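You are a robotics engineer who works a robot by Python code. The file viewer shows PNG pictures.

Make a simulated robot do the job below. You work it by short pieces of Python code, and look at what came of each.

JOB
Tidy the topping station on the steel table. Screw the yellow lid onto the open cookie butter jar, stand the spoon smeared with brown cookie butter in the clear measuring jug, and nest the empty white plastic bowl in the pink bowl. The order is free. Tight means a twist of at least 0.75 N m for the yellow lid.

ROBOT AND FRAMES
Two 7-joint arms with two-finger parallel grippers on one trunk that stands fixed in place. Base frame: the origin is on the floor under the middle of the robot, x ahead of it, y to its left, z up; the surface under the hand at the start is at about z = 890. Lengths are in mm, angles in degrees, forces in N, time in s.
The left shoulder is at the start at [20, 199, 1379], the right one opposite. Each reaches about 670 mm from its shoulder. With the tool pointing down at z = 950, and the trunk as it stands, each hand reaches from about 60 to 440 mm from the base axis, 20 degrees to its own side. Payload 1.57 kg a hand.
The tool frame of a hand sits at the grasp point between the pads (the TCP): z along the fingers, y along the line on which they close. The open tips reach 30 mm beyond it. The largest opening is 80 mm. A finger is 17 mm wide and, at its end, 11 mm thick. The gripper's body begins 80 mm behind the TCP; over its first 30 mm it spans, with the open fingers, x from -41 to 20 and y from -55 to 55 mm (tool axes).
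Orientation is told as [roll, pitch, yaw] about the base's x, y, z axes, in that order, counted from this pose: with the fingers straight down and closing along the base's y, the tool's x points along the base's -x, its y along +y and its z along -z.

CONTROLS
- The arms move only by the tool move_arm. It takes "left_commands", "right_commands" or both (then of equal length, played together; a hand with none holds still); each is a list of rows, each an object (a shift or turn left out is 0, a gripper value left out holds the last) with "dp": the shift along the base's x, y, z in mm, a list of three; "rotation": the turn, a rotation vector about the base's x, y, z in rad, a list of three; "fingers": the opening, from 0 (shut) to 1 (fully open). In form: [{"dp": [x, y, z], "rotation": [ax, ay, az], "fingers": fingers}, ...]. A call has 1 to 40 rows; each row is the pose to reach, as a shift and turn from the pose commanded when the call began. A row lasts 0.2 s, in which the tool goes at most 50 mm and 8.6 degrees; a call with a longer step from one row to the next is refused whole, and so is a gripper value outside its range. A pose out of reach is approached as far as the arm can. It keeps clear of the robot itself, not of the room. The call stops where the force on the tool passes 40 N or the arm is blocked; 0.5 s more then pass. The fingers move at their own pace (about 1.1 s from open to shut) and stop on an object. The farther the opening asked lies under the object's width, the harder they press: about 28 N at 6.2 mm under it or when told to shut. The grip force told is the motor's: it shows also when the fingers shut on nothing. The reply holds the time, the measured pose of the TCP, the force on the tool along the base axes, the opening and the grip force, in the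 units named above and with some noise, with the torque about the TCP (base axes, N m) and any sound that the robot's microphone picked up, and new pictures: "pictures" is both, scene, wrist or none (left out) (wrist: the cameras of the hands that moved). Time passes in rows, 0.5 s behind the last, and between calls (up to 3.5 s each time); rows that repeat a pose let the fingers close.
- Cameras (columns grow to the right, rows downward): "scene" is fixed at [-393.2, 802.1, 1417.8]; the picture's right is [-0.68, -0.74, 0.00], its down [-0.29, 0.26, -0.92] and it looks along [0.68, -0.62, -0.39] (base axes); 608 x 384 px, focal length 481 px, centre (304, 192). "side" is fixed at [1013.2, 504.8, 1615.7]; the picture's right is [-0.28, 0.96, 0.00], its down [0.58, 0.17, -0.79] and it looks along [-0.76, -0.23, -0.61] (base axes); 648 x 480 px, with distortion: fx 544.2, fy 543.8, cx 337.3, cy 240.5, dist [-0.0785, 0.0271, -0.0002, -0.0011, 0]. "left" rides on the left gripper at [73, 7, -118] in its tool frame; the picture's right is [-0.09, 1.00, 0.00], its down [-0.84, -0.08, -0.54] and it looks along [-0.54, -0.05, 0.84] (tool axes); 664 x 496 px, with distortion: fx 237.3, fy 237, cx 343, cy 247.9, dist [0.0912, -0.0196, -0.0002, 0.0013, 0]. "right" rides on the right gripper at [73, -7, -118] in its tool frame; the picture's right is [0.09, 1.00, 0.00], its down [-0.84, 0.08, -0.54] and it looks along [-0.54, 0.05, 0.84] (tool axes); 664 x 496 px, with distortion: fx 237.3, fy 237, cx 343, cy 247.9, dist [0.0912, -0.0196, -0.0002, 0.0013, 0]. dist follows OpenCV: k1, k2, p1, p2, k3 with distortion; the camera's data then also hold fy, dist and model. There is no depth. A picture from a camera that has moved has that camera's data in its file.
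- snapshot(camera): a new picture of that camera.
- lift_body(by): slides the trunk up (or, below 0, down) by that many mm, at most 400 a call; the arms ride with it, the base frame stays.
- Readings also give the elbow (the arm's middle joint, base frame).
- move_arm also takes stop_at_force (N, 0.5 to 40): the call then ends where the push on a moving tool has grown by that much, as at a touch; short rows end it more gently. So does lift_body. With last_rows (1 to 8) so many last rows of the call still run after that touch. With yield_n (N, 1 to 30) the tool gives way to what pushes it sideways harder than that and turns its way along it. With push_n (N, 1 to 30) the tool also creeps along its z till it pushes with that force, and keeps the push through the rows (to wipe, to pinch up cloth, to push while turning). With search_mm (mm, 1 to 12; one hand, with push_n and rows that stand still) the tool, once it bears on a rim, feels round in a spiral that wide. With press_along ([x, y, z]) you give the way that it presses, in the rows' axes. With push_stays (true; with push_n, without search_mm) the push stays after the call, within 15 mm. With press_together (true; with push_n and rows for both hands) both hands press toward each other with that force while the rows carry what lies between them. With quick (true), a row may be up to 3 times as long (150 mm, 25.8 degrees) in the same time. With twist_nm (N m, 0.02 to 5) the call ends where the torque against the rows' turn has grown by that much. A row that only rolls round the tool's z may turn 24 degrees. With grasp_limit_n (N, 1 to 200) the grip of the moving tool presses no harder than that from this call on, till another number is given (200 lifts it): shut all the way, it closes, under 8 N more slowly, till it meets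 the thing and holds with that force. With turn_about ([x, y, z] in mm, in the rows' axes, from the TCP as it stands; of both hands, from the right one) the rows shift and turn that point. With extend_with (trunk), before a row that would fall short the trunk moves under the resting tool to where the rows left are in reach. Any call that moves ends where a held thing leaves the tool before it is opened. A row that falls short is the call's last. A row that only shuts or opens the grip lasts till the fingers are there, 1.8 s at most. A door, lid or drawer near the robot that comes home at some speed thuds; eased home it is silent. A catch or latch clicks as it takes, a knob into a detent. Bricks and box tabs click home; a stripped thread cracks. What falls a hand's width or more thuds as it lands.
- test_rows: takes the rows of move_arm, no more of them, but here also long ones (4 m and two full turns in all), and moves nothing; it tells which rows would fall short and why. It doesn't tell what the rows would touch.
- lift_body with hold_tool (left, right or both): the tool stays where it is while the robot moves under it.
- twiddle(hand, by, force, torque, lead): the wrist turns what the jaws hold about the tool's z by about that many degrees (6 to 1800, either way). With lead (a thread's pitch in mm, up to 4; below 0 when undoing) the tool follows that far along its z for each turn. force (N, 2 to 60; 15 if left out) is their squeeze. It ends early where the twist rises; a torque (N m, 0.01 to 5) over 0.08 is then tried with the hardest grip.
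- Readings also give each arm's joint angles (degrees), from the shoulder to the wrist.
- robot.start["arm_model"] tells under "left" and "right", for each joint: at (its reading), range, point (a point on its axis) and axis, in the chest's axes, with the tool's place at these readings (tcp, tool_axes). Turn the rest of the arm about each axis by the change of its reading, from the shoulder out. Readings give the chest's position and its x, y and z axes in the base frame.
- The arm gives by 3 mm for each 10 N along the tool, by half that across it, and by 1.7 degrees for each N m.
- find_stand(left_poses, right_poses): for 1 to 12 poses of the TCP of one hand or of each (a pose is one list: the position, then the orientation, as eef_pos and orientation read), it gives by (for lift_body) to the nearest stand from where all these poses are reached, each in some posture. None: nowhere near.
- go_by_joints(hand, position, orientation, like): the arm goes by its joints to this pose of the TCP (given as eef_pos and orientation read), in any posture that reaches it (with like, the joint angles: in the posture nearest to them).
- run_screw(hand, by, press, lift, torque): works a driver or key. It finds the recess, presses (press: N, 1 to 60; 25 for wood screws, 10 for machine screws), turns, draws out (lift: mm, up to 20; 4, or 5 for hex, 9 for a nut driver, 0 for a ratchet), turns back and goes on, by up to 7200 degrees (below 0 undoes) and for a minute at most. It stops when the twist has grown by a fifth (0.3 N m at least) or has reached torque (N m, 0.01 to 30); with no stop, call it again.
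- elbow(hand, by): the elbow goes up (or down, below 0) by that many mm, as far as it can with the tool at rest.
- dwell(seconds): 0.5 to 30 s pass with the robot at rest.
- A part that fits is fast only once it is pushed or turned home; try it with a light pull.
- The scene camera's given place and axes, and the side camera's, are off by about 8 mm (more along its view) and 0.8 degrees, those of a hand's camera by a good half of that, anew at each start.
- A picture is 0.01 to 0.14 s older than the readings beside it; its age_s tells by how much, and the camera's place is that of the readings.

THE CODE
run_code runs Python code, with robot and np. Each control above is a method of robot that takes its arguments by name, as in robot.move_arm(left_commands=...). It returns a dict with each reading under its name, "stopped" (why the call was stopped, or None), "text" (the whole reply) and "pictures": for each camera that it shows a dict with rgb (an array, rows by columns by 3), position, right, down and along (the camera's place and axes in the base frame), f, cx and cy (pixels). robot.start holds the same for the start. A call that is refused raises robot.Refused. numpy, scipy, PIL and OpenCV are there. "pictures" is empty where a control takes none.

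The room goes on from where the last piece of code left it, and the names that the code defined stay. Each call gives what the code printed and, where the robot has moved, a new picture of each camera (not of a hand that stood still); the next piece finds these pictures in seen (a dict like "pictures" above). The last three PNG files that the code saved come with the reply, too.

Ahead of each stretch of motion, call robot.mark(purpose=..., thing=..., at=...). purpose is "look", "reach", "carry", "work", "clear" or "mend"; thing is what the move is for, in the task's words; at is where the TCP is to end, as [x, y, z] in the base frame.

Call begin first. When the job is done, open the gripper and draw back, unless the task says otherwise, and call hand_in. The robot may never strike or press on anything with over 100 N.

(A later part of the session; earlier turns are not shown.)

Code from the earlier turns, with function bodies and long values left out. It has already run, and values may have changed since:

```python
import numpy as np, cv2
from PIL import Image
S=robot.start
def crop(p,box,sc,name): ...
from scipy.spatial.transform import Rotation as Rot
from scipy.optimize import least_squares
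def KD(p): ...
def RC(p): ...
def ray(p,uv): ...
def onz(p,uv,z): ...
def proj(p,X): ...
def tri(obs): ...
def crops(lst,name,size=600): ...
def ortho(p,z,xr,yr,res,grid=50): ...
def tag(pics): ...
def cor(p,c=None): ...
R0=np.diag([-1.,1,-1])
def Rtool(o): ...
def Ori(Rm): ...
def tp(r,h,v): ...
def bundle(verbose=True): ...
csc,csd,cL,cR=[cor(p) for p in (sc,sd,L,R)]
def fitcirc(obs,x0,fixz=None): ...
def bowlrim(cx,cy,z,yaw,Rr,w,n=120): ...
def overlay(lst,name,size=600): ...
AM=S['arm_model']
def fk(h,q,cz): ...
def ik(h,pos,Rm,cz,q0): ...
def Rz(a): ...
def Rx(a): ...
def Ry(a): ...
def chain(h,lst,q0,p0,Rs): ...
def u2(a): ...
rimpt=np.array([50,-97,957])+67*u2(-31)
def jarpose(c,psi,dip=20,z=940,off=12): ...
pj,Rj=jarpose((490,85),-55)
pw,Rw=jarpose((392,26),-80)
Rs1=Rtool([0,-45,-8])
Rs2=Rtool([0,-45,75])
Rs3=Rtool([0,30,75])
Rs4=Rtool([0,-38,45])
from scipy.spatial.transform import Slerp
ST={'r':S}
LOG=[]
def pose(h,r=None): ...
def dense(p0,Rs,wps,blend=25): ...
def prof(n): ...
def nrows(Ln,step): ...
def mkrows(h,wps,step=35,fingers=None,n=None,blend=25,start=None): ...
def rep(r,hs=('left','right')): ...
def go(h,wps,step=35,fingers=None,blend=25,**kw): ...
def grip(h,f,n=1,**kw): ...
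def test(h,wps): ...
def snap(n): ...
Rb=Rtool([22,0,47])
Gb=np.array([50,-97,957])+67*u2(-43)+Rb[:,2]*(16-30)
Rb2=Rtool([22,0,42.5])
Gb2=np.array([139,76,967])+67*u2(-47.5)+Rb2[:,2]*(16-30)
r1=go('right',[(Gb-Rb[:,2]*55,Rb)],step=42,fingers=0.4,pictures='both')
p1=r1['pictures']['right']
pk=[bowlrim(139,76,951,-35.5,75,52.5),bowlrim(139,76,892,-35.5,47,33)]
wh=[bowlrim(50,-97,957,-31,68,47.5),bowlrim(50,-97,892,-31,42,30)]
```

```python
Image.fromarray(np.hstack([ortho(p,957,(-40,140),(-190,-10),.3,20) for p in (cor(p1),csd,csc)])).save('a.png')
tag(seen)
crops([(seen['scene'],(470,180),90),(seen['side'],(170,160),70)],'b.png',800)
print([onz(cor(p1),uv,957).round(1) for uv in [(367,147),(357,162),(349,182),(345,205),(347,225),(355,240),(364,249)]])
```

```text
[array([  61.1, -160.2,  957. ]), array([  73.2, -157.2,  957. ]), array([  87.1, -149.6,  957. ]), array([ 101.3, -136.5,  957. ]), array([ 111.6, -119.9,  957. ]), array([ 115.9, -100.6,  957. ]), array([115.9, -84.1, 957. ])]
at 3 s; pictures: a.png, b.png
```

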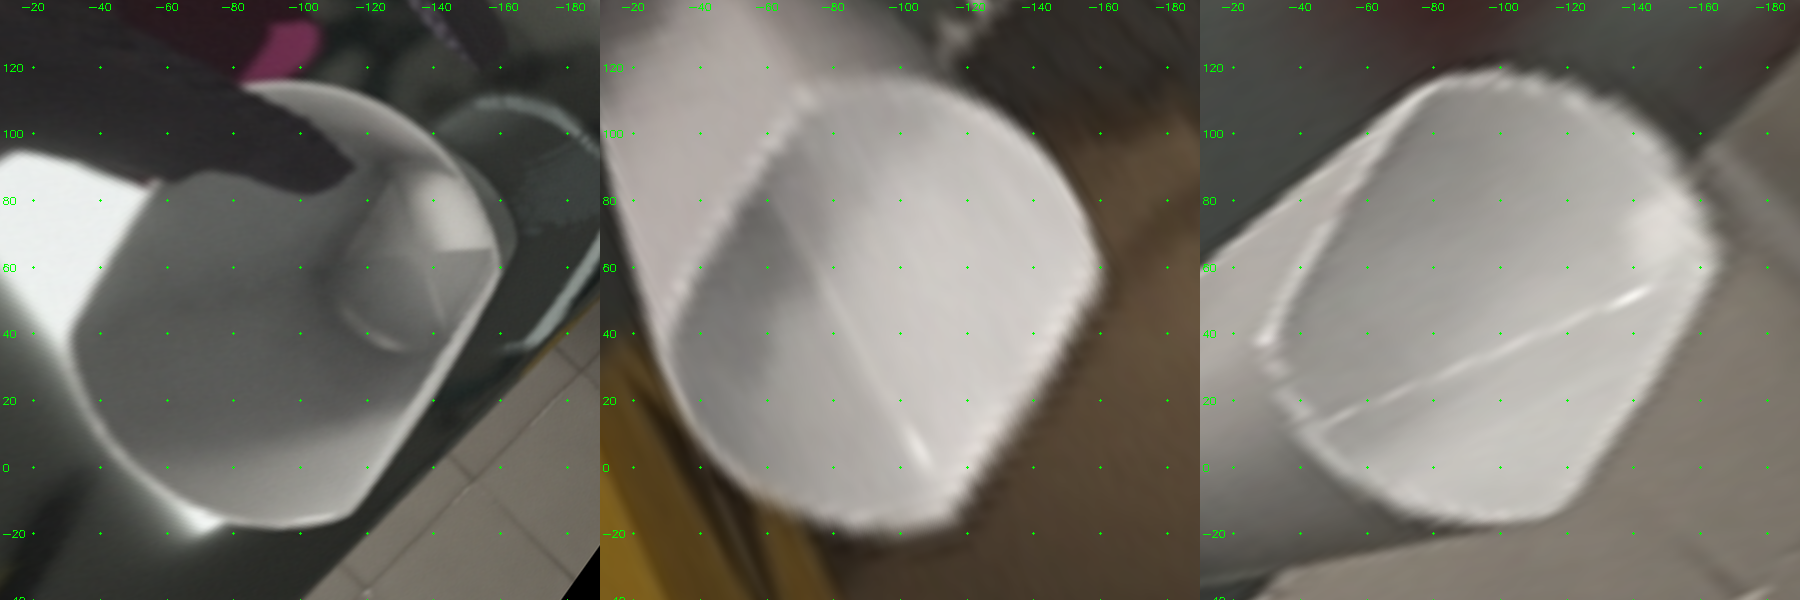

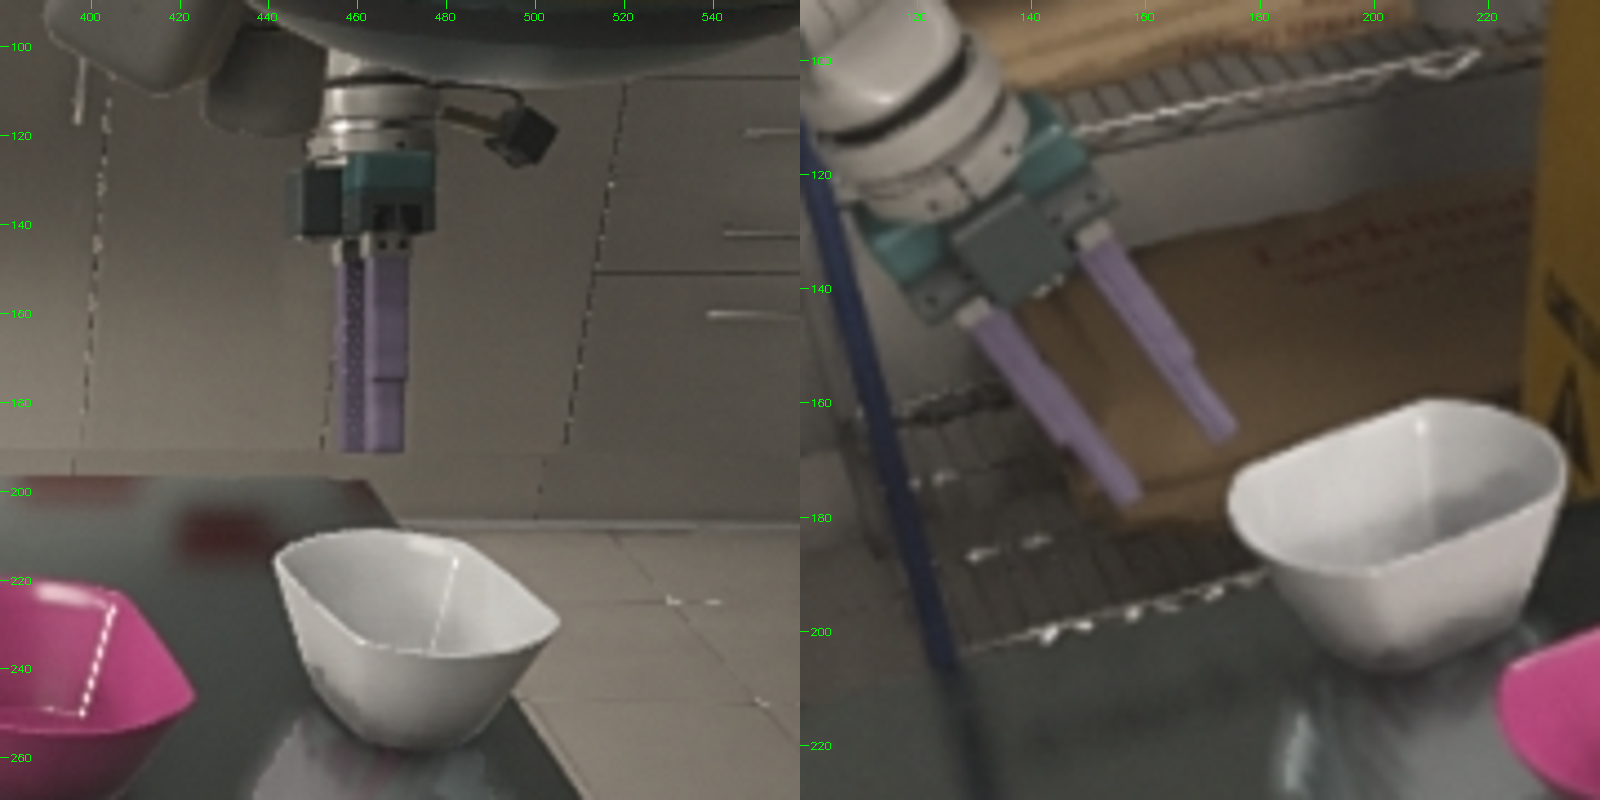

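```python
Rb=Rtool([20,0,47]); Gb=np.array([49,-96,957])+65*u2(-43)+Rb[:,2]*(17-30)
rows=mkrows('right',[(Gb,Rb)],step=20)
rows.append(dict(rows[-1])); rows.append(dict(rows[-1],fingers=0))
r2=rep(robot.move_arm(right_commands=rows,grasp_limit_n=22,pictures='both'),('right',))
wh=[bowlrim(49,-96,957,-32,66.5,48),bowlrim(49,-96,892,-32,40,29)]
q=r2['pictures']
overlay([(cor(q['right']),(420,240),150,wh),(cor(q['scene']),(470,220),50,wh),(cor(q['side']),(200,180),50,wh)],'a.png')
```

```text
t 5.3 stopped None chest 1379.4 {'left_mean force': [0.0, 0.18, -0.01], 'right_mean force': [0.11, 0.25, 0.15], "right joints allow a turn about the tool's z of": [360.0, -20.0]}
  right [99.7, -143.0, 968.3] [20.0, 0.1, 46.9] F [-0.6, -0.8, -0.2] T [0.01, -0.01, -0.02] open 0.0 grip 22.2 q [38.5, 58.0, -97.7, 127.2, -126.8, 59.8, -153.3] elb [110.8, -388.1, 1258.4]
Traceback (most recent call last):
  File "code13", line 8, in <module>
    overlay([(cor(q['right']),(420,240),150,wh),(cor(q['scene']),(470,220),50,wh),(cor(q['side']),(200,180),50,wh)],'a.png')
                                                                                       ~^^^^^^^^
KeyError: 'side'
at 5 s; pictures: scene, right, side
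```

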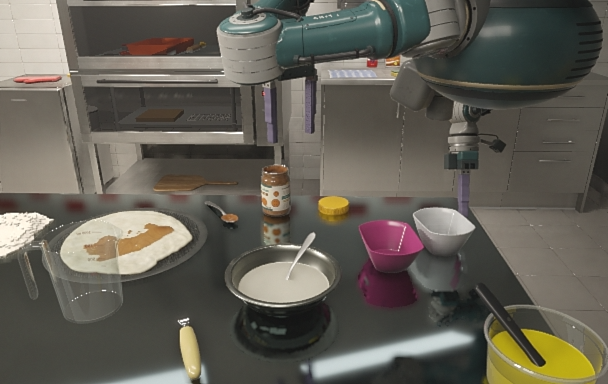

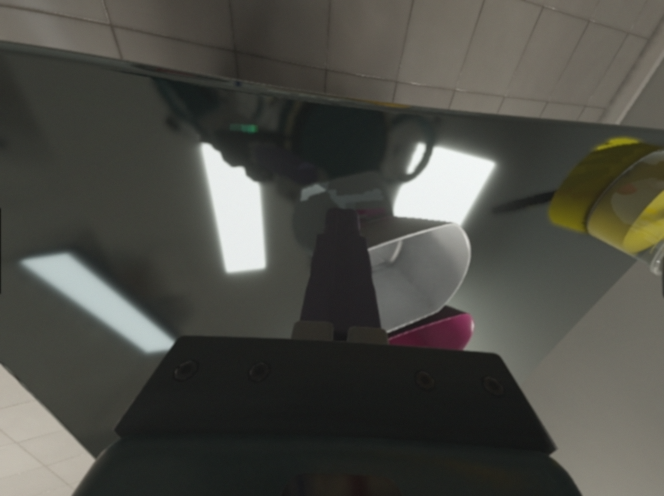

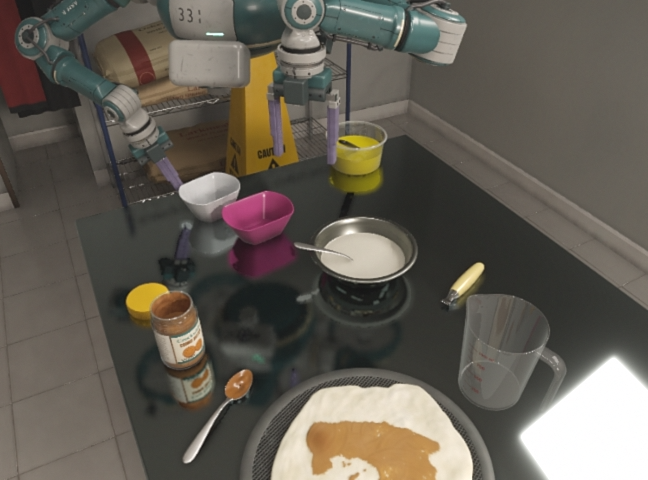

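```python
print(r2['text'])
tag(seen); Q2=dict(seen)
Image.fromarray(np.hstack([ortho(cor(seen[n]),957,(-20,220),(-170,70),.4,20) for n in ('right','side','scene')])).save('a.png')
crops([(seen['scene'],(430,220),75),(seen['side'],(210,195),75),(seen['right'],(390,260),110)],'b.png',600)
crops([(q['scene'],(430,220),75),(q['right'],(390,260),110)],'c.png',600)
```

```text
time_s: 5.3
left_eef_pos: [261.3, 230.8, 1196.4]
left_orientation: [0.0, 0.0, -0.1]
left_wrist_force: [0.5, -0.6, 0.7]
left_mean force: [0.0, 0.18, -0.01]
left_wrist_torque: [0.01, 0.04, 0.01]
left_opening: 80.1
left_finger_force: 0.1
left_joint angles: [68.8, 65.0, -58.0, 129.2, -88.9, 105.3, -118.1]
left_elbow: [140.1, 405.2, 1347.8]
right_eef_pos: [99.7, -143.0, 968.3]
right_orientation: [20.0, 0.1, 46.9]
right_wrist_force: [-0.6, -0.8, -0.2]
right_mean force: [0.11, 0.25, 0.15]
right_wrist_torque: [0.01, -0.01, -0.02]
right_opening: 0.0
right_finger_force: 22.2
right_joint angles: [38.5, 58.0, -97.7, 127.2, -126.8, 59.8, -153.3]
right_elbow: [110.8, -388.1, 1258.4]
right joints allow a turn about the tool's z of: [360.0, -20.0]
trunk travel left (down, up): [-754.0, 486.0]
chest position: [1.2, -0.2, 1379.4]
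chest axes: [[1.0, 0.0, 0.0], [0.0, 1.0, 0.0], [0.0, 0.0, 1.0]]
at 5 s; pictures: a.png, b.png, c.png
```

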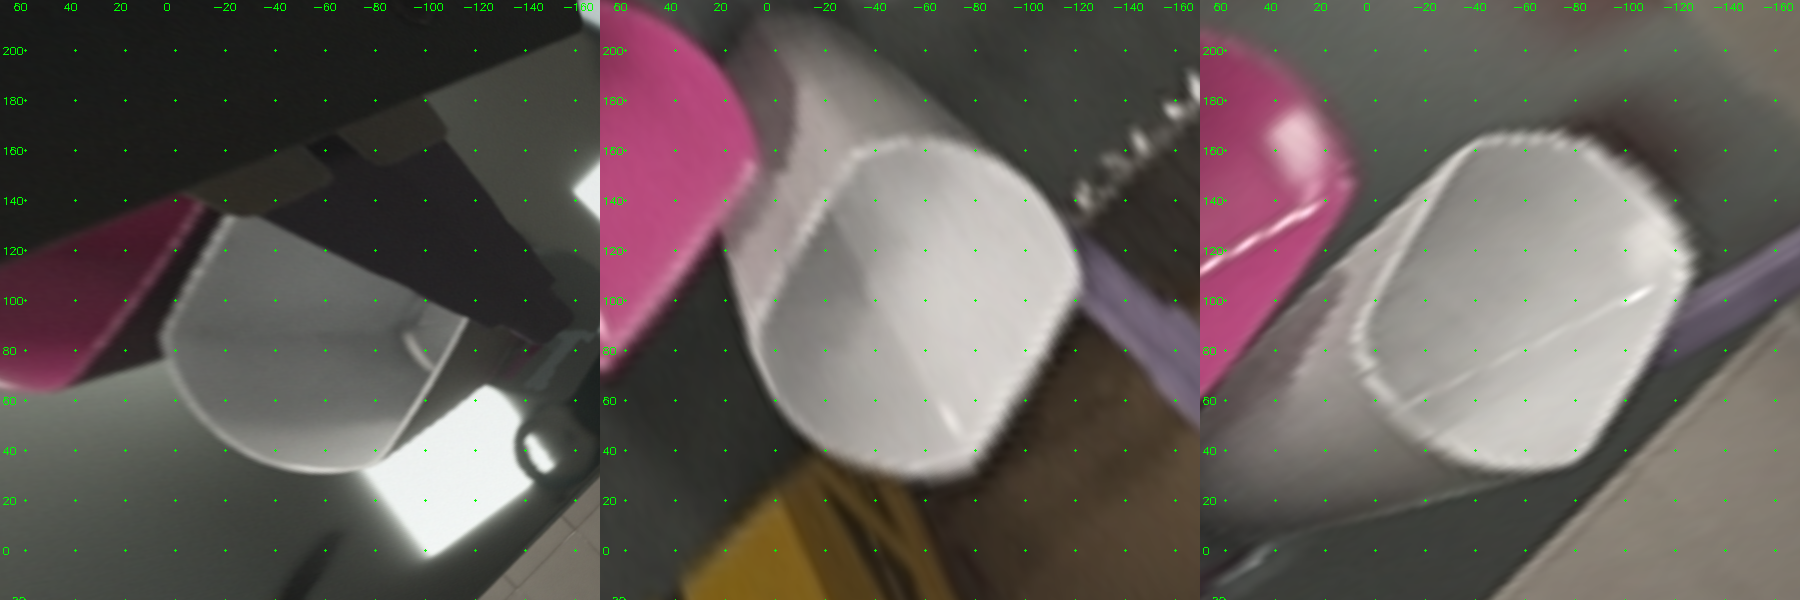

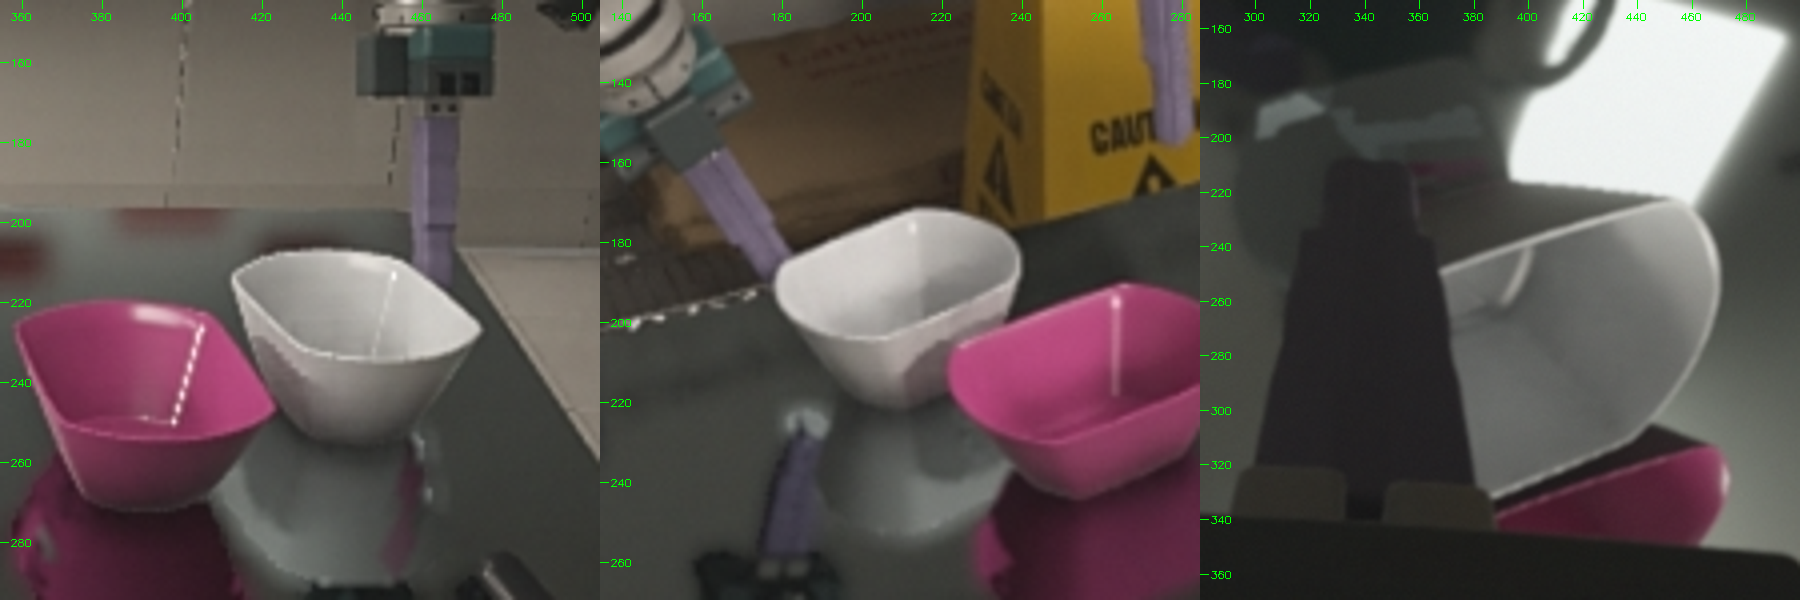

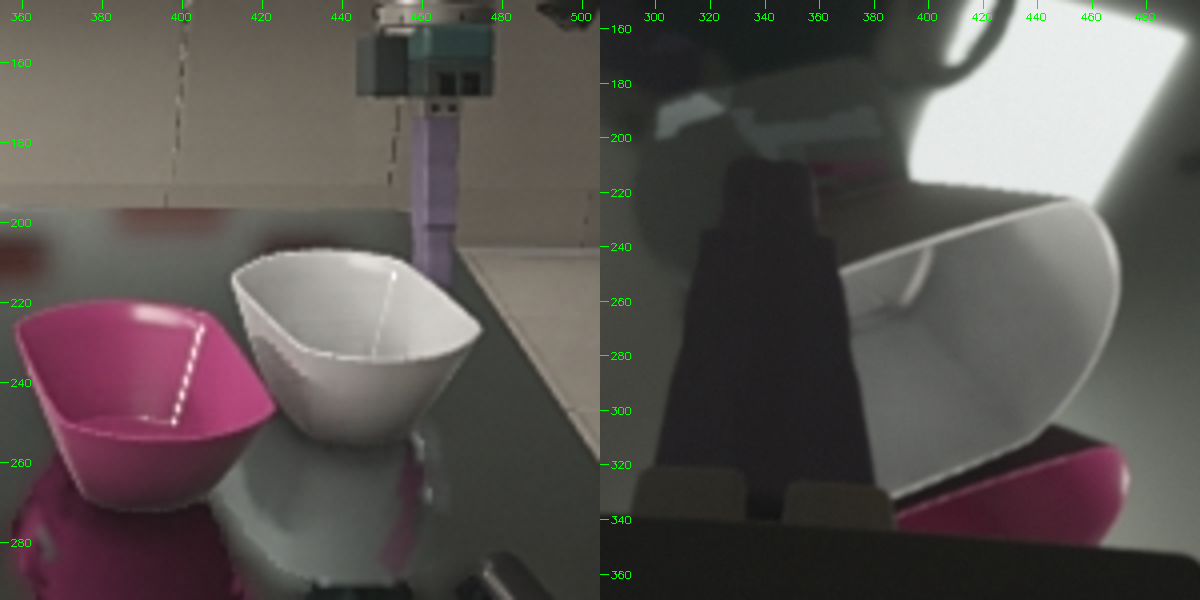

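```python
def vslice(p,c,half,zr,res=.25):
    d=np.array(c[:2],float)-p['position'][:2]; d/=np.linalg.norm(d); e=np.array([d[1],-d[0]])
    ss=np.arange(-half,half,res); zs=np.arange(zr[1],zr[0],-res); Sg,Z=np.meshgrid(ss,zs)
    uv=proj(p,np.stack([c[0]+Sg.ravel()*e[0],c[1]+Sg.ravel()*e[1],Z.ravel()],1))
    a=cv2.remap(p['rgb'],uv[:,0].reshape(Z.shape).astype('f4'),uv[:,1].reshape(Z.shape).astype('f4'),cv2.INTER_CUBIC)
    for z in range(int(np.ceil(zr[0]/10)*10),int(zr[1]),10):
        r=int((zr[1]-z)/res); cv2.putText(a,str(z),(2,r+4),0,.35,(0,255,0),1)
        for s in range(-int(half//10)*10,int(half),10): cv2.circle(a,(int((s+half)/res),r),1,(0,255,0),-1)
    for s in range(-int(half//10)*10,int(half),10): cv2.putText(a,str(s),(int((s+half)/res)-10,10),0,.35,(0,255,0),1)
    return a
Image.fromarray(np.hstack([vslice(cor(Q2[n]),(98,-58),80,(870,990),.2) for n in ('scene','side')])).save('a.png')
wh=[bowlrim(98.5,-58,957,-30,66.5,48)]
overlay([(cor(Q2['right']),(420,280),80,wh+pk[:1]),(cor(Q2['scene']),(420,230),70,wh+pk[:1]),(cor(Q2['side']),(235,200),65,wh+pk[:1])],'b.png')
for yw in (-30,150):
    s=1 if yw==-30 else -1
    Rf=Rtool([s*14,0,yw]); Gf=np.array([98.5,-58,957])+47*u2(-120)+Rf[:,2]*(20-30)
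    Rf2=Rtool([s*14,0,yw-5.5]); Gf2=np.array([139,76,970])+47*u2(-125.5)+Rf2[:,2]*(20-30)
    print(Rf[:,2],Gf,Gf2,robot.find_stand(right_poses=[list(Gf)+list(Ori(Rf)),list(Gf+[0,0,75])+list(Ori(Rf)),list(Gf2+[0,0,62])+list(Ori(Rf2)),list(Gf2)+list(Ori(Rf2))])['text'])
```

```text
[ 0.12096095  0.20951051 -0.97029573] [  73.79039052 -100.79829905  966.70295726] [110.30211348  35.76704694 979.70295726] by: 100.0
[ 0.12096095  0.20951051 -0.97029573] [  73.79039052 -100.79829905  966.70295726] [110.30211348  35.76704694 979.70295726] by: 100.0
at 5 s; pictures: scene, side, a.png, b.png
```

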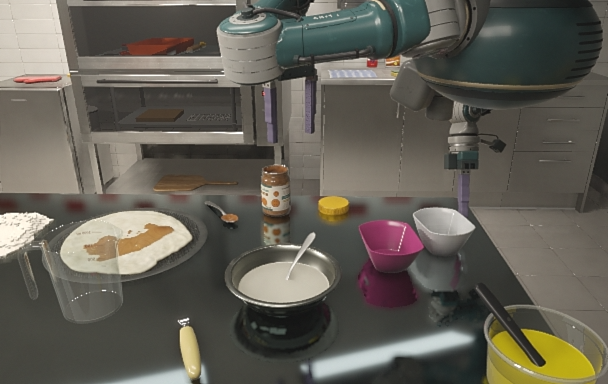

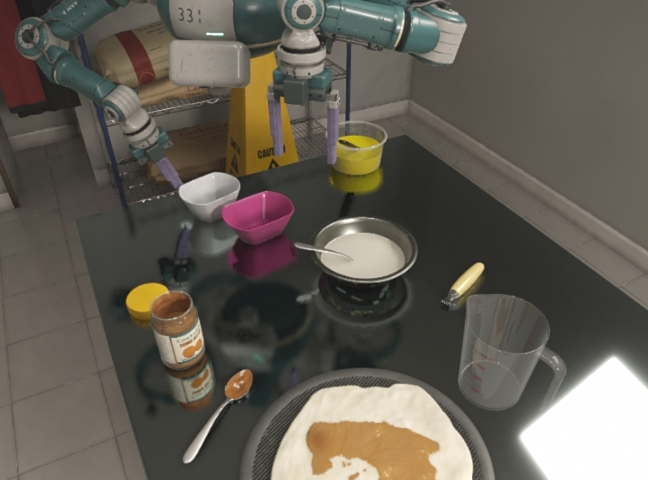

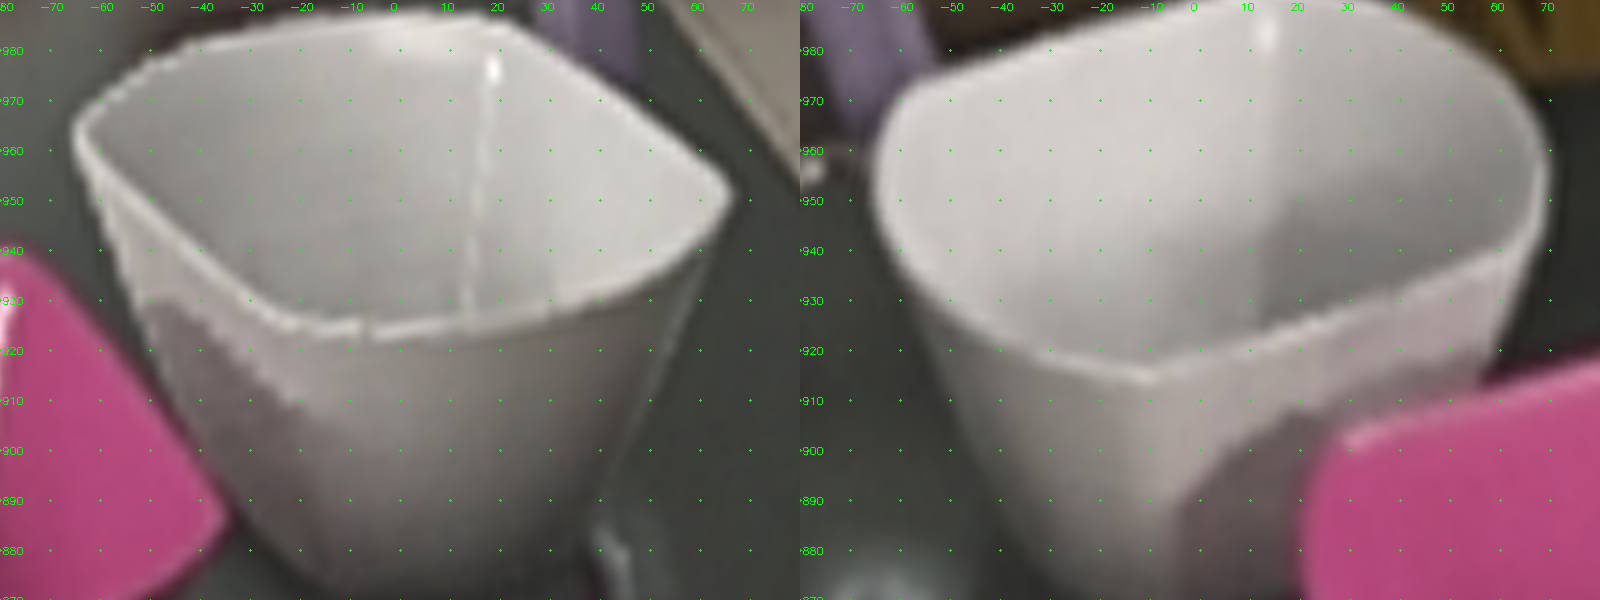

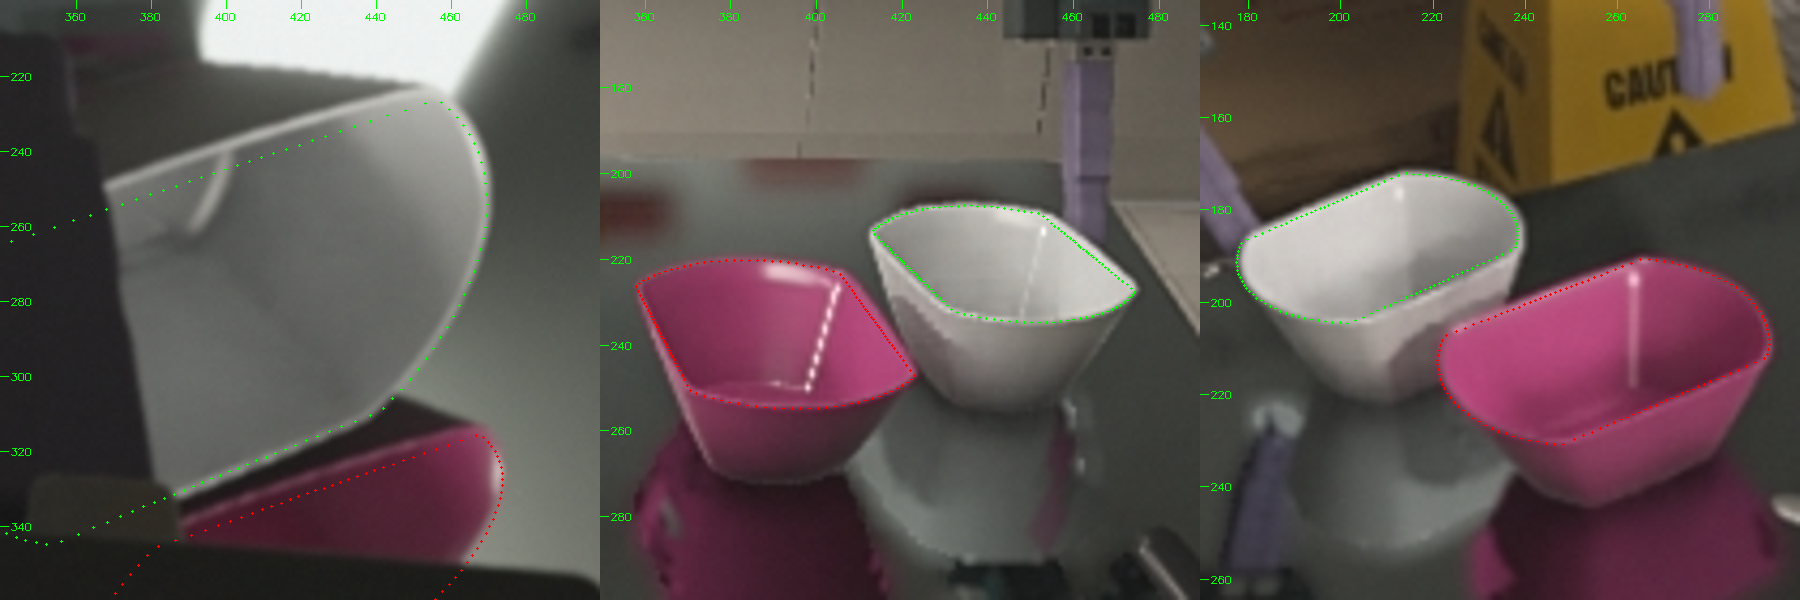

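```python
Rf=Rtool([15,0,-30.5]); Gf=np.array([98,-58.5,957])+48.5*u2(-120.5)+Rf[:,2]*(21-30)
Rf2=Rtool([15,0,-35.5]); Gf2=np.array([138.5,75.5,972])+48.5*u2(-125.5)+Rf2[:,2]*(21-30)
robot.mark(purpose='mend',thing='empty white plastic bowl',at=Gf.tolist())
rep(robot.lift_body(by=110))
test('right',[(Gf-Rf[:,2]*45,Rf),(Gf,Rf),(Gf+[0,0,72],Rf),(Gf2+[0,0,58],Rf2),(Gf2,Rf2)])
r3=go('right',[(Gf-Rf[:,2]*42,Rf)],step=40,fingers=0.28,pictures='wrist')
p3=r3['pictures']['right']
wh=[bowlrim(98,-58.5,957,-30.5,66.5,49.5)]
overlay([(cor(p3),(390,220),150,pk[:1]+wh)],'a.png',1000)
```

```text
t 7.2 stopped None chest 1488.7 {}
  left [262.5, 231.9, 1305.1] [0.0, 0.0, -0.1] F [0.1, -0.5, 0.5] T [0.02, 0.01, -0.01] open 80.1 grip 0.1 q [68.8, 65.0, -58.1, 129.2, -88.9, 105.3, -118.1] elb [135.4, 403.9, 1457.9]
  right [99.2, -142.4, 1078.5] [20.0, 0.1, 46.9] F [0.4, -0.7, -0.5] T [-0.01, -0.02, -0.03] open 0.0 grip 21.9 q [39.7, 57.9, -99.1, 127.4, -126.8, 59.4, -152.7] elb [113.6, -387.7, 1370.4]
right hand would fall short: row 1, 2, 3, 4, 5 (row 1: joint 5 at its end (1 is at the shoulder); short by 23.0 mm and 22.0 degrees; another posture of the arm reaches the last pose; with extend_with the robot looks for a place from which the rows are in reach)
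t 10.1 stopped None chest 1489.2 {'right hand out of reach, approached as far as the arm can': 'row 10 (row 10: joint 5 at its end (1 is at the shoulder); short by 10.0 mm and 8.0 degrees)', "right joints allow a turn about the tool's z of": [320.0, -40.0]}
  right [75.5, -120.9, 1025.3] [16.2, 0.8, -10.2] F [-0.1, -0.7, -0.4] T [-0.03, -0.03, 0.0] open 21.7 grip 0.0 q [-38.2, 30.3, -28.0, 122.5, -164.2, 63.8, -134.6] elb [-91.3, -308.4, 1308.1]
at 10 s; pictures: scene, right, left, side, a.png
```

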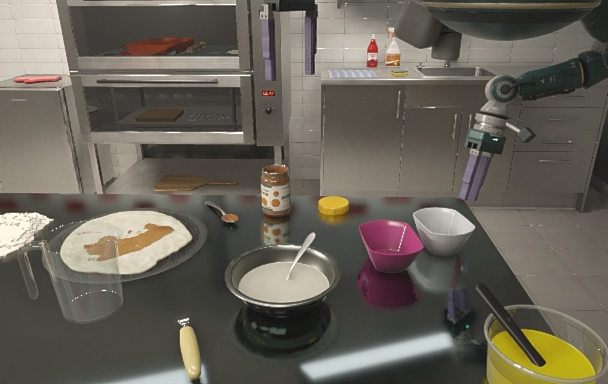

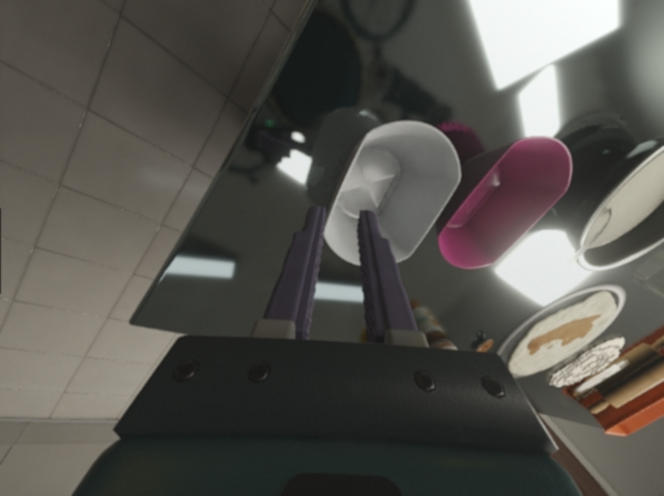

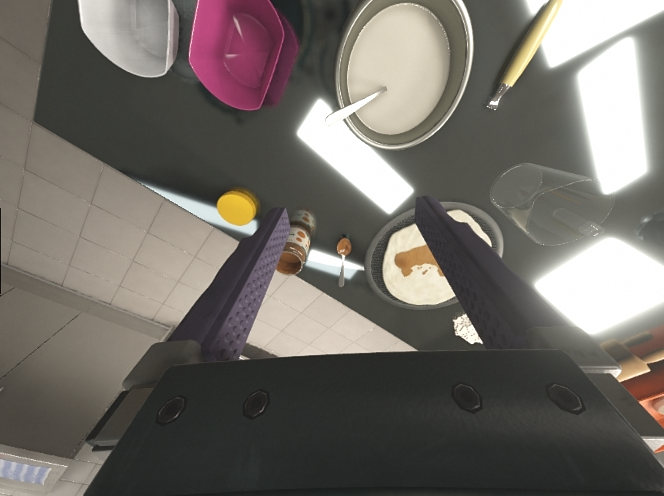

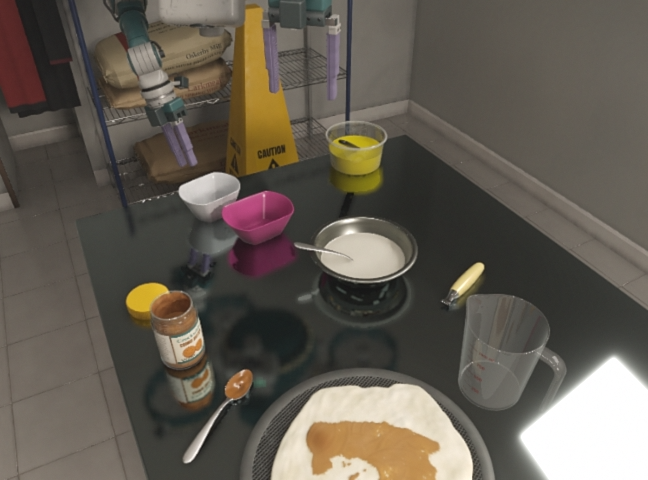

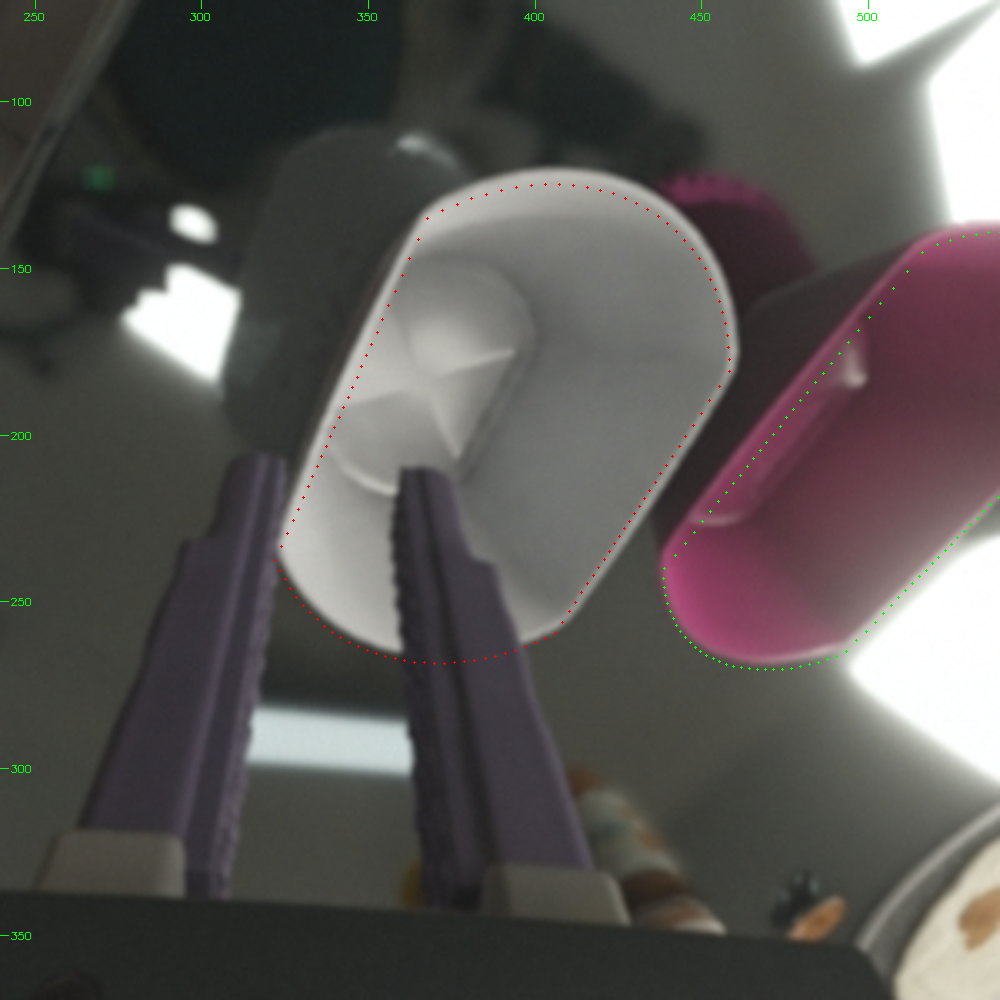

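```python
tag(seen); Q3=dict(seen)
for q0 in ([0,50,-60,120,-140,55,-100],[20,55,-90,120,-130,50,-80],[40,50,-115,120,-100,50,-80]):
    print(q0); chain('right',[('pre',Gf-Rf[:,2]*42,Rf,1489),('g',Gf,Rf,1489),('up',Gf+[0,0,72],Rf,1489),('ov',Gf2+[0,0,58],Rf2,1489),('pl',Gf2,Rf2,1489)],q0,Gf-Rf[:,2]*42,Rf)
Image.fromarray(np.hstack([ortho(cor(p),957,(10,230),(-140,160),.5,20) for p in (seen['right'],seen['left'],seen['side'])])).save('a.png')
Image.fromarray(np.hstack([ortho(cor(p),951,(10,230),(-140,160),.5,20) for p in (seen['right'],seen['left'],seen['side'])])).save('b.png')
```

```text
[0, 50, -60, 120, -140, 55, -100]
pre [  67. -112. 1006.] [ 15.   0. -30.] q [ -53.  -14.    5.  117. -164.   59. -172.] err 15.5 elb [-149. -141. 1328.] wr [  32. -177. 1204.]
g [  72. -102.  966.] [ 15.   0. -30.] q [ -46.  -13.    4.  103. -164.   51. -172.] err 15.7 elb [-130. -146. 1308.] wr [  37. -168. 1162.]
up [  72. -102. 1038.] [ 15.   0. -30.] q [ -56.  -16.    4.  125. -164.   64. -172.] err 21.9 elb [-157. -133. 1339.] wr [  34. -176. 1232.]
ov [ 109.   34. 1039.] [ 15.   0. -35.] q [ -52.  -23.   -9.  109. -164.   48. -170.] err 72.5 elb [-136. -102. 1334.] wr [  40.  -90. 1199.]
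pl [109.  34. 981.] [ 15.   0. -35.] q [ -42.  -23.   -5.   90. -164.   38. -171.] err 61.6 elb [-107. -104. 1308.] wr [  45.  -77. 1148.]
[20, 55, -90, 120, -130, 50, -80]
pre [  67. -112. 1006.] [ 15.   0. -30.] q [ -53.  -14.    5.  117. -164.   59. -172.] err 15.5 elb [-149. -141. 1328.] wr [  32. -177. 1204.]
g [  72. -102.  966.] [ 15.   0. -30.] q [ -46.  -13.    4.  103. -164.   51. -172.] err 15.7 elb [-130. -146. 1308.] wr [  37. -168. 1162.]
up [  72. -102. 1038.] [ 15.   0. -30.] q [ -56.  -16.    4.  125. -164.   64. -172.] err 21.9 elb [-157. -133. 1339.] wr [  34. -176. 1232.]
ov [ 109.   34. 1039.] [ 15.   0. -35.] q [ -52.  -23.   -9.  109. -164.   48. -170.] err 72.5 elb [-136. -102. 1334.] wr [  40.  -90. 1199.]
pl [109.  34. 981.] [ 15.   0. -35.] q [ -42.  -23.   -5.   90. -164.   38. -171.] err 61.6 elb [-107. -104. 1308.] wr [  45.  -77. 1148.]
[40, 50, -115, 120, -100, 50, -80]
pre [  67. -112. 1006.] [ 15.   0. -30.] q [ -53.  -14.    5.  117. -164.   59. -172.] err 15.5 elb [-149. -141. 1328.] wr [  32. -177. 1204.]
g [  72. -102.  966.] [ 15.   0. -30.] q [ -46.  -13.    4.  103. -164.   51. -172.] err 15.7 elb [-130. -146. 1308.] wr [  37. -168. 1162.]
up [  72. -102. 1038.] [ 15.   0. -30.] q [ -56.  -16.    4.  125. -164.   64. -172.] err 21.9 elb [-157. -133. 1339.] wr [  34. -176. 1232.]
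ov [ 109.   34. 1039.] [ 15.   0. -35.] q [ -52.  -23.   -9.  109. -164.   48. -170.] err 72.5 elb [-136. -102. 1334.] wr [  40.  -90. 1199.]
pl [109.  34. 981.] [ 15.   0. -35.] q [ -42.  -23.   -5.   90. -164.   38. -171.] err 61.6 elb [-107. -104. 1308.] wr [  45.  -77. 1148.]
at 10 s; pictures: a.png, b.png
```

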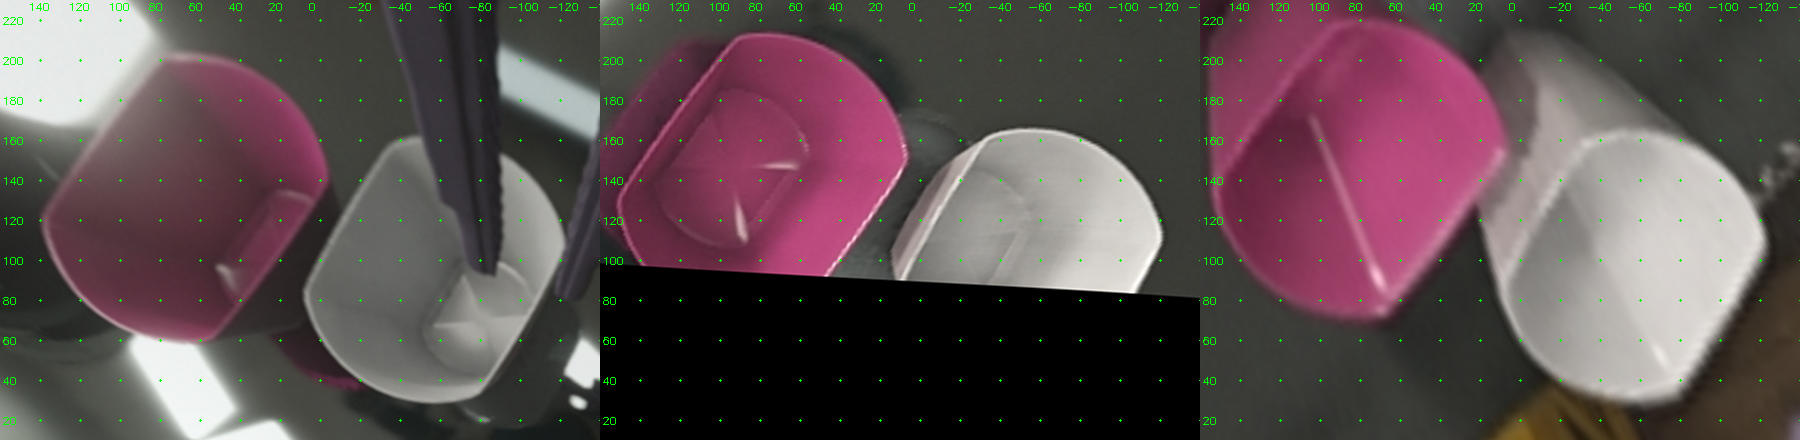

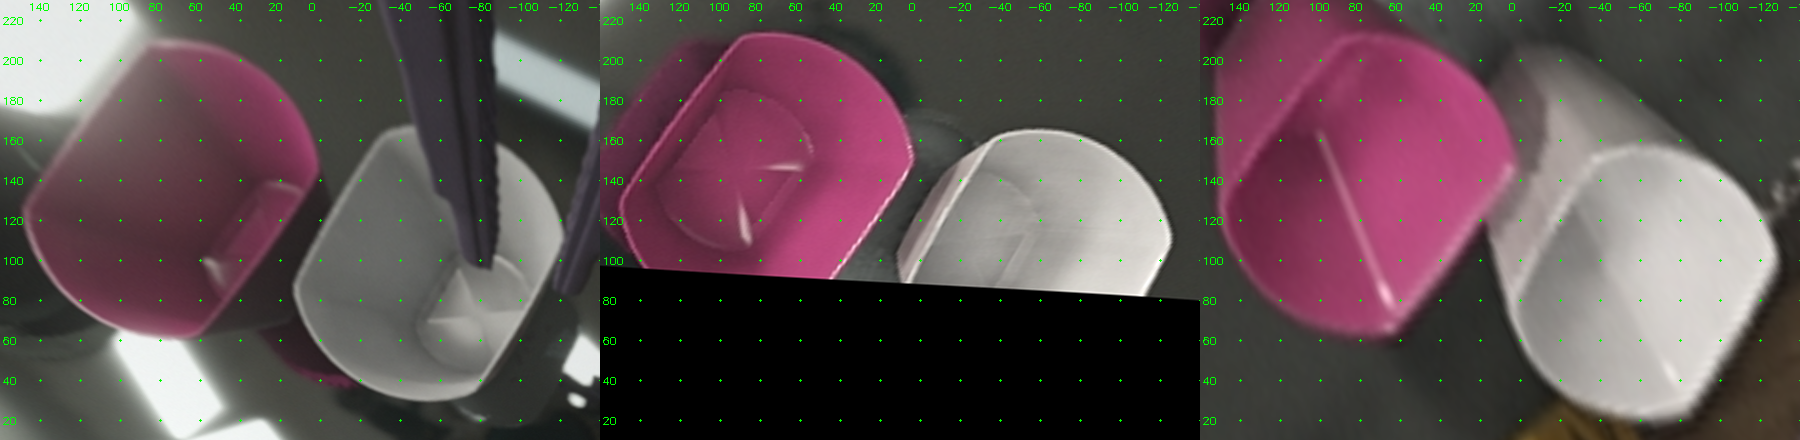

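```python
def flatposes(lean):
    Rf=Rz(-30.5)@Rx(15)@Ry(lean)@R0; dn=Rz(-30.5)@Rx(15)@np.array([0,0,-1.])
    Gf=np.array([97,-58.5,957])+48.5*u2(-120.5)+dn*19-Rf[:,2]*30-u2(-30.5)*3
    Rf2=Rz(-5)@Rf; Gf2=np.array([137,75,972])+Rz(-5)@(Gf-[97,-58.5,957])
    return Gf,Rf,Gf2,Rf2,dn
def testrows(h,rows): return robot.test_rows(**{h+'_commands':rows})['text']
for lean in (12,18,24,30):
    Gf,Rf,Gf2,Rf2,dn=flatposes(lean)
    print(lean,testrows('right',mkrows('right',[(Gf-Rf[:,2]*45,Rf),(Gf,Rf),(Gf+[0,0,72],Rf),(Gf2+[0,0,58],Rf2),(Gf2,Rf2)],step=20,blend=1)))
    chain('right',[('pre',Gf-Rf[:,2]*42,Rf,1489),('g',Gf,Rf,1489),('up',Gf+[0,0,72],Rf,1489),('ov',Gf2+[0,0,58],Rf2,1489),('pl',Gf2,Rf2,1489)],r3['right_joint angles'],*pose('right'))
```

```text
12 every row is in reach
pre [  76. -118. 1007.] [ 15.  12. -27.] q [ -33.   28.  -27.  115. -155.   65. -122.] err 0.0 elb [ -79. -302. 1296.] wr [  87. -186. 1205.]
g [  74. -104.  967.] [ 15.  12. -27.] q [ -30.   23.  -29.  102. -157.   58. -126.] err 0.0 elb [ -72. -279. 1282.] wr [  84. -172. 1165.]
up [  74. -104. 1039.] [ 15.  12. -27.] q [ -35.   29.  -28.  124. -158.   72. -117.] err 0.0 elb [ -85. -303. 1299.] wr [  84. -172. 1237.]
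ov [ 110.   31. 1040.] [ 15.  12. -32.] q [   3.   17.  -71.  108. -164.   75.  -75.] err 0.0 elb [  42. -247. 1254.] wr [ 115.  -37. 1238.]
pl [110.  31. 982.] [ 15.  12. -32.] q [   3.   14.  -72.   91. -164.   61.  -79.] err 0.0 elb [  41. -234. 1252.] wr [ 115.  -37. 1180.]
18 every row is in reach
pre [  82. -121. 1005.] [ 16.  17. -26.] q [ -29.   28.  -25.  111. -145.   70. -128.] err 0.0 elb [ -62. -302. 1288.] wr [ 112. -199. 1198.]
g [  77. -106.  966.] [ 16.  17. -26.] q [ -26.   23.  -27.   98. -147.   63. -132.] err 0.0 elb [ -57. -279. 1276.] wr [ 106. -183. 1159.]
up [  77. -106. 1038.] [ 16.  17. -26.] q [ -31.   29.  -26.  121. -148.   76. -121.] err 0.0 elb [ -70. -305. 1292.] wr [ 106. -183. 1231.]
ov [ 113.   30. 1039.] [ 16.  17. -31.] q [ -13.    8.  -46.  106. -164.   80. -102.] err 0.0 elb [ -16. -211. 1251.] wr [ 135.  -50. 1232.]
pl [113.  30. 981.] [ 16.  17. -31.] q [ -11.    5.  -45.   88. -162.   66. -108.] err 0.0 elb [  -8. -202. 1250.] wr [ 135.  -50. 1174.]
24 every row is in reach
pre [  89. -124. 1002.] [ 16.  23. -24.] q [ -23.   27.  -23.  104. -137.   75. -133.] err 0.0 elb [ -44. -300. 1280.] wr [ 137. -210. 1187.]
g [  79. -107.  965.] [ 16.  23. -24.] q [ -21.   22.  -26.   93. -140.   68. -137.] err 0.0 elb [ -40. -277. 1270.] wr [ 128. -193. 1150.]
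up [  79. -107. 1037.] [ 16.  23. -24.] q [ -26.   28.  -24.  116. -139.   80. -125.] err 0.0 elb [ -55. -304. 1286.] wr [ 128. -193. 1222.]
ov [ 115.   28. 1038.] [ 16.  23. -29.] q [ -13.    5.  -40.  103. -157.   83. -110.] err 0.0 elb [ -13. -204. 1251.] wr [ 156.  -62. 1223.]
pl [115.  28. 980.] [ 16.  23. -29.] q [ -10.    3.  -38.   84. -155.   69. -117.] err 0.0 elb [  -2. -194. 1249.] wr [ 156.  -62. 1165.]
30 every row is in reach
pre [  95. -127.  999.] [ 17.  29. -22.] q [ -18.   26.  -22.   97. -130.   80. -138.] err 0.0 elb [ -24. -294. 1273.] wr [ 162. -221. 1175.]
g [  82. -108.  964.] [ 17.  29. -22.] q [ -16.   21.  -25.   86. -134.   73. -143.] err 0.0 elb [ -22. -273. 1264.] wr [ 148. -202. 1139.]
up [  82. -108. 1036.] [ 17.  29. -22.] q [ -22.   27.  -23.  110. -132.   84. -129.] err 0.0 elb [ -39. -300. 1279.] wr [ 148. -202. 1211.]
ov [ 118.   27. 1037.] [ 17.  29. -27.] q [  -9.    6.  -37.   98. -148.   84. -114.] err 0.0 elb [   2. -206. 1249.] wr [ 176.  -72. 1212.]
pl [118.  27. 979.] [ 17.  29. -27.] q [  -6.    2.  -36.   78. -147.   71. -123.] err 0.0 elb [  15. -194. 1249.] wr [ 176.  -72. 1154.]
at 10 s; pictures: scene, side
```

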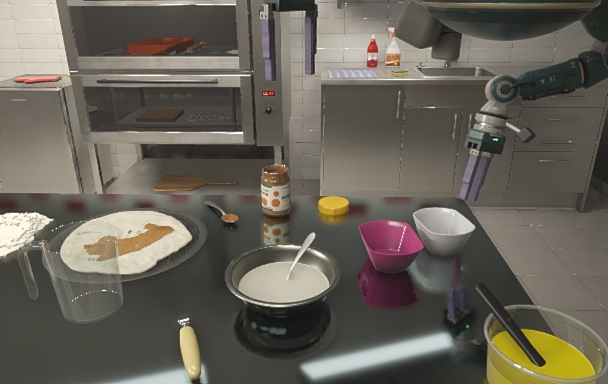

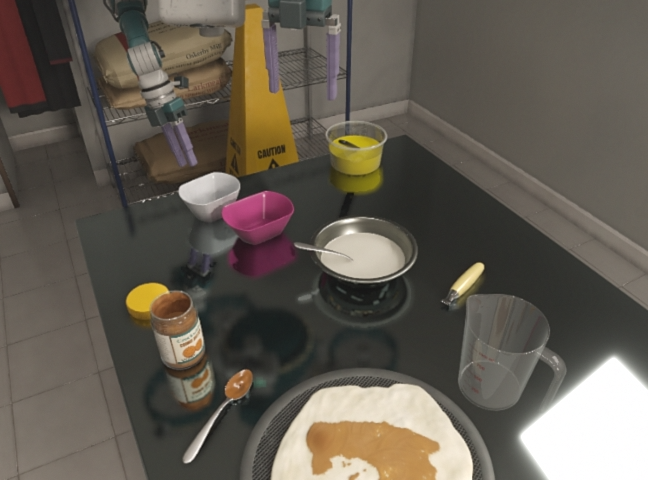

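```python
def go(h,wps,step=35,fingers=None,blend=25,check=True,**kw):
    rows=mkrows(h,wps,step,fingers,blend=blend)
    if check:
        t=testrows(h,rows); assert t.startswith('every row'),t
    return rep(robot.move_arm(**{h+'_commands':rows},**kw),(h,))
def err(h,p,Rm):
    a,b=pose(h); return np.linalg.norm(a-p),np.degrees(Rot.from_matrix(b@Rm.T).magnitude())
Gf,Rf,Gf2,Rf2,dn=flatposes(17)
r=go('right',[(Gf-dn*42,Rf)],step=35)
e=err('right',Gf-dn*42,Rf); print(e)
if e[0]<4 and e[1]<3:
    r4=go('right',[(Gf,Rf)],step=16,pictures='wrist')
    overlay([(cor(r4['pictures']['right']),(400,230),150,pk[:1]+wh)],'a.png',1000)
```

```text
t 11.7 stopped None chest 1489.2 {"right joints allow a turn about the tool's z of": [330.0, -130.0]}
  right [72.7, -114.5, 1006.0] [15.9, 16.8, -26.3] F [-0.1, 0.3, -0.3] T [-0.01, 0.03, 0.0] open 21.7 grip 0.1 q [-32.0, 26.0, -23.7, 112.1, -148.3, 69.0, -127.8] elb [-77.3, -291.6, 1290.5]
(np.float64(2.338896328301073), np.float64(0.6075449691020466))
t 13.0 stopped None chest 1489.4 {"right joints allow a turn about the tool's z of": [330.0, -130.0]}
  right [74.1, -106.6, 966.8] [15.6, 16.2, -25.8] F [-0.5, 0.2, 0.2] T [0.01, -0.05, -0.02] open 21.7 grip 0.0 q [-27.6, 21.5, -26.1, 99.1, -149.4, 62.6, -132.5] elb [-65.6, -275.2, 1275.2]
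at 13 s; pictures: scene, right, side, a.png
```

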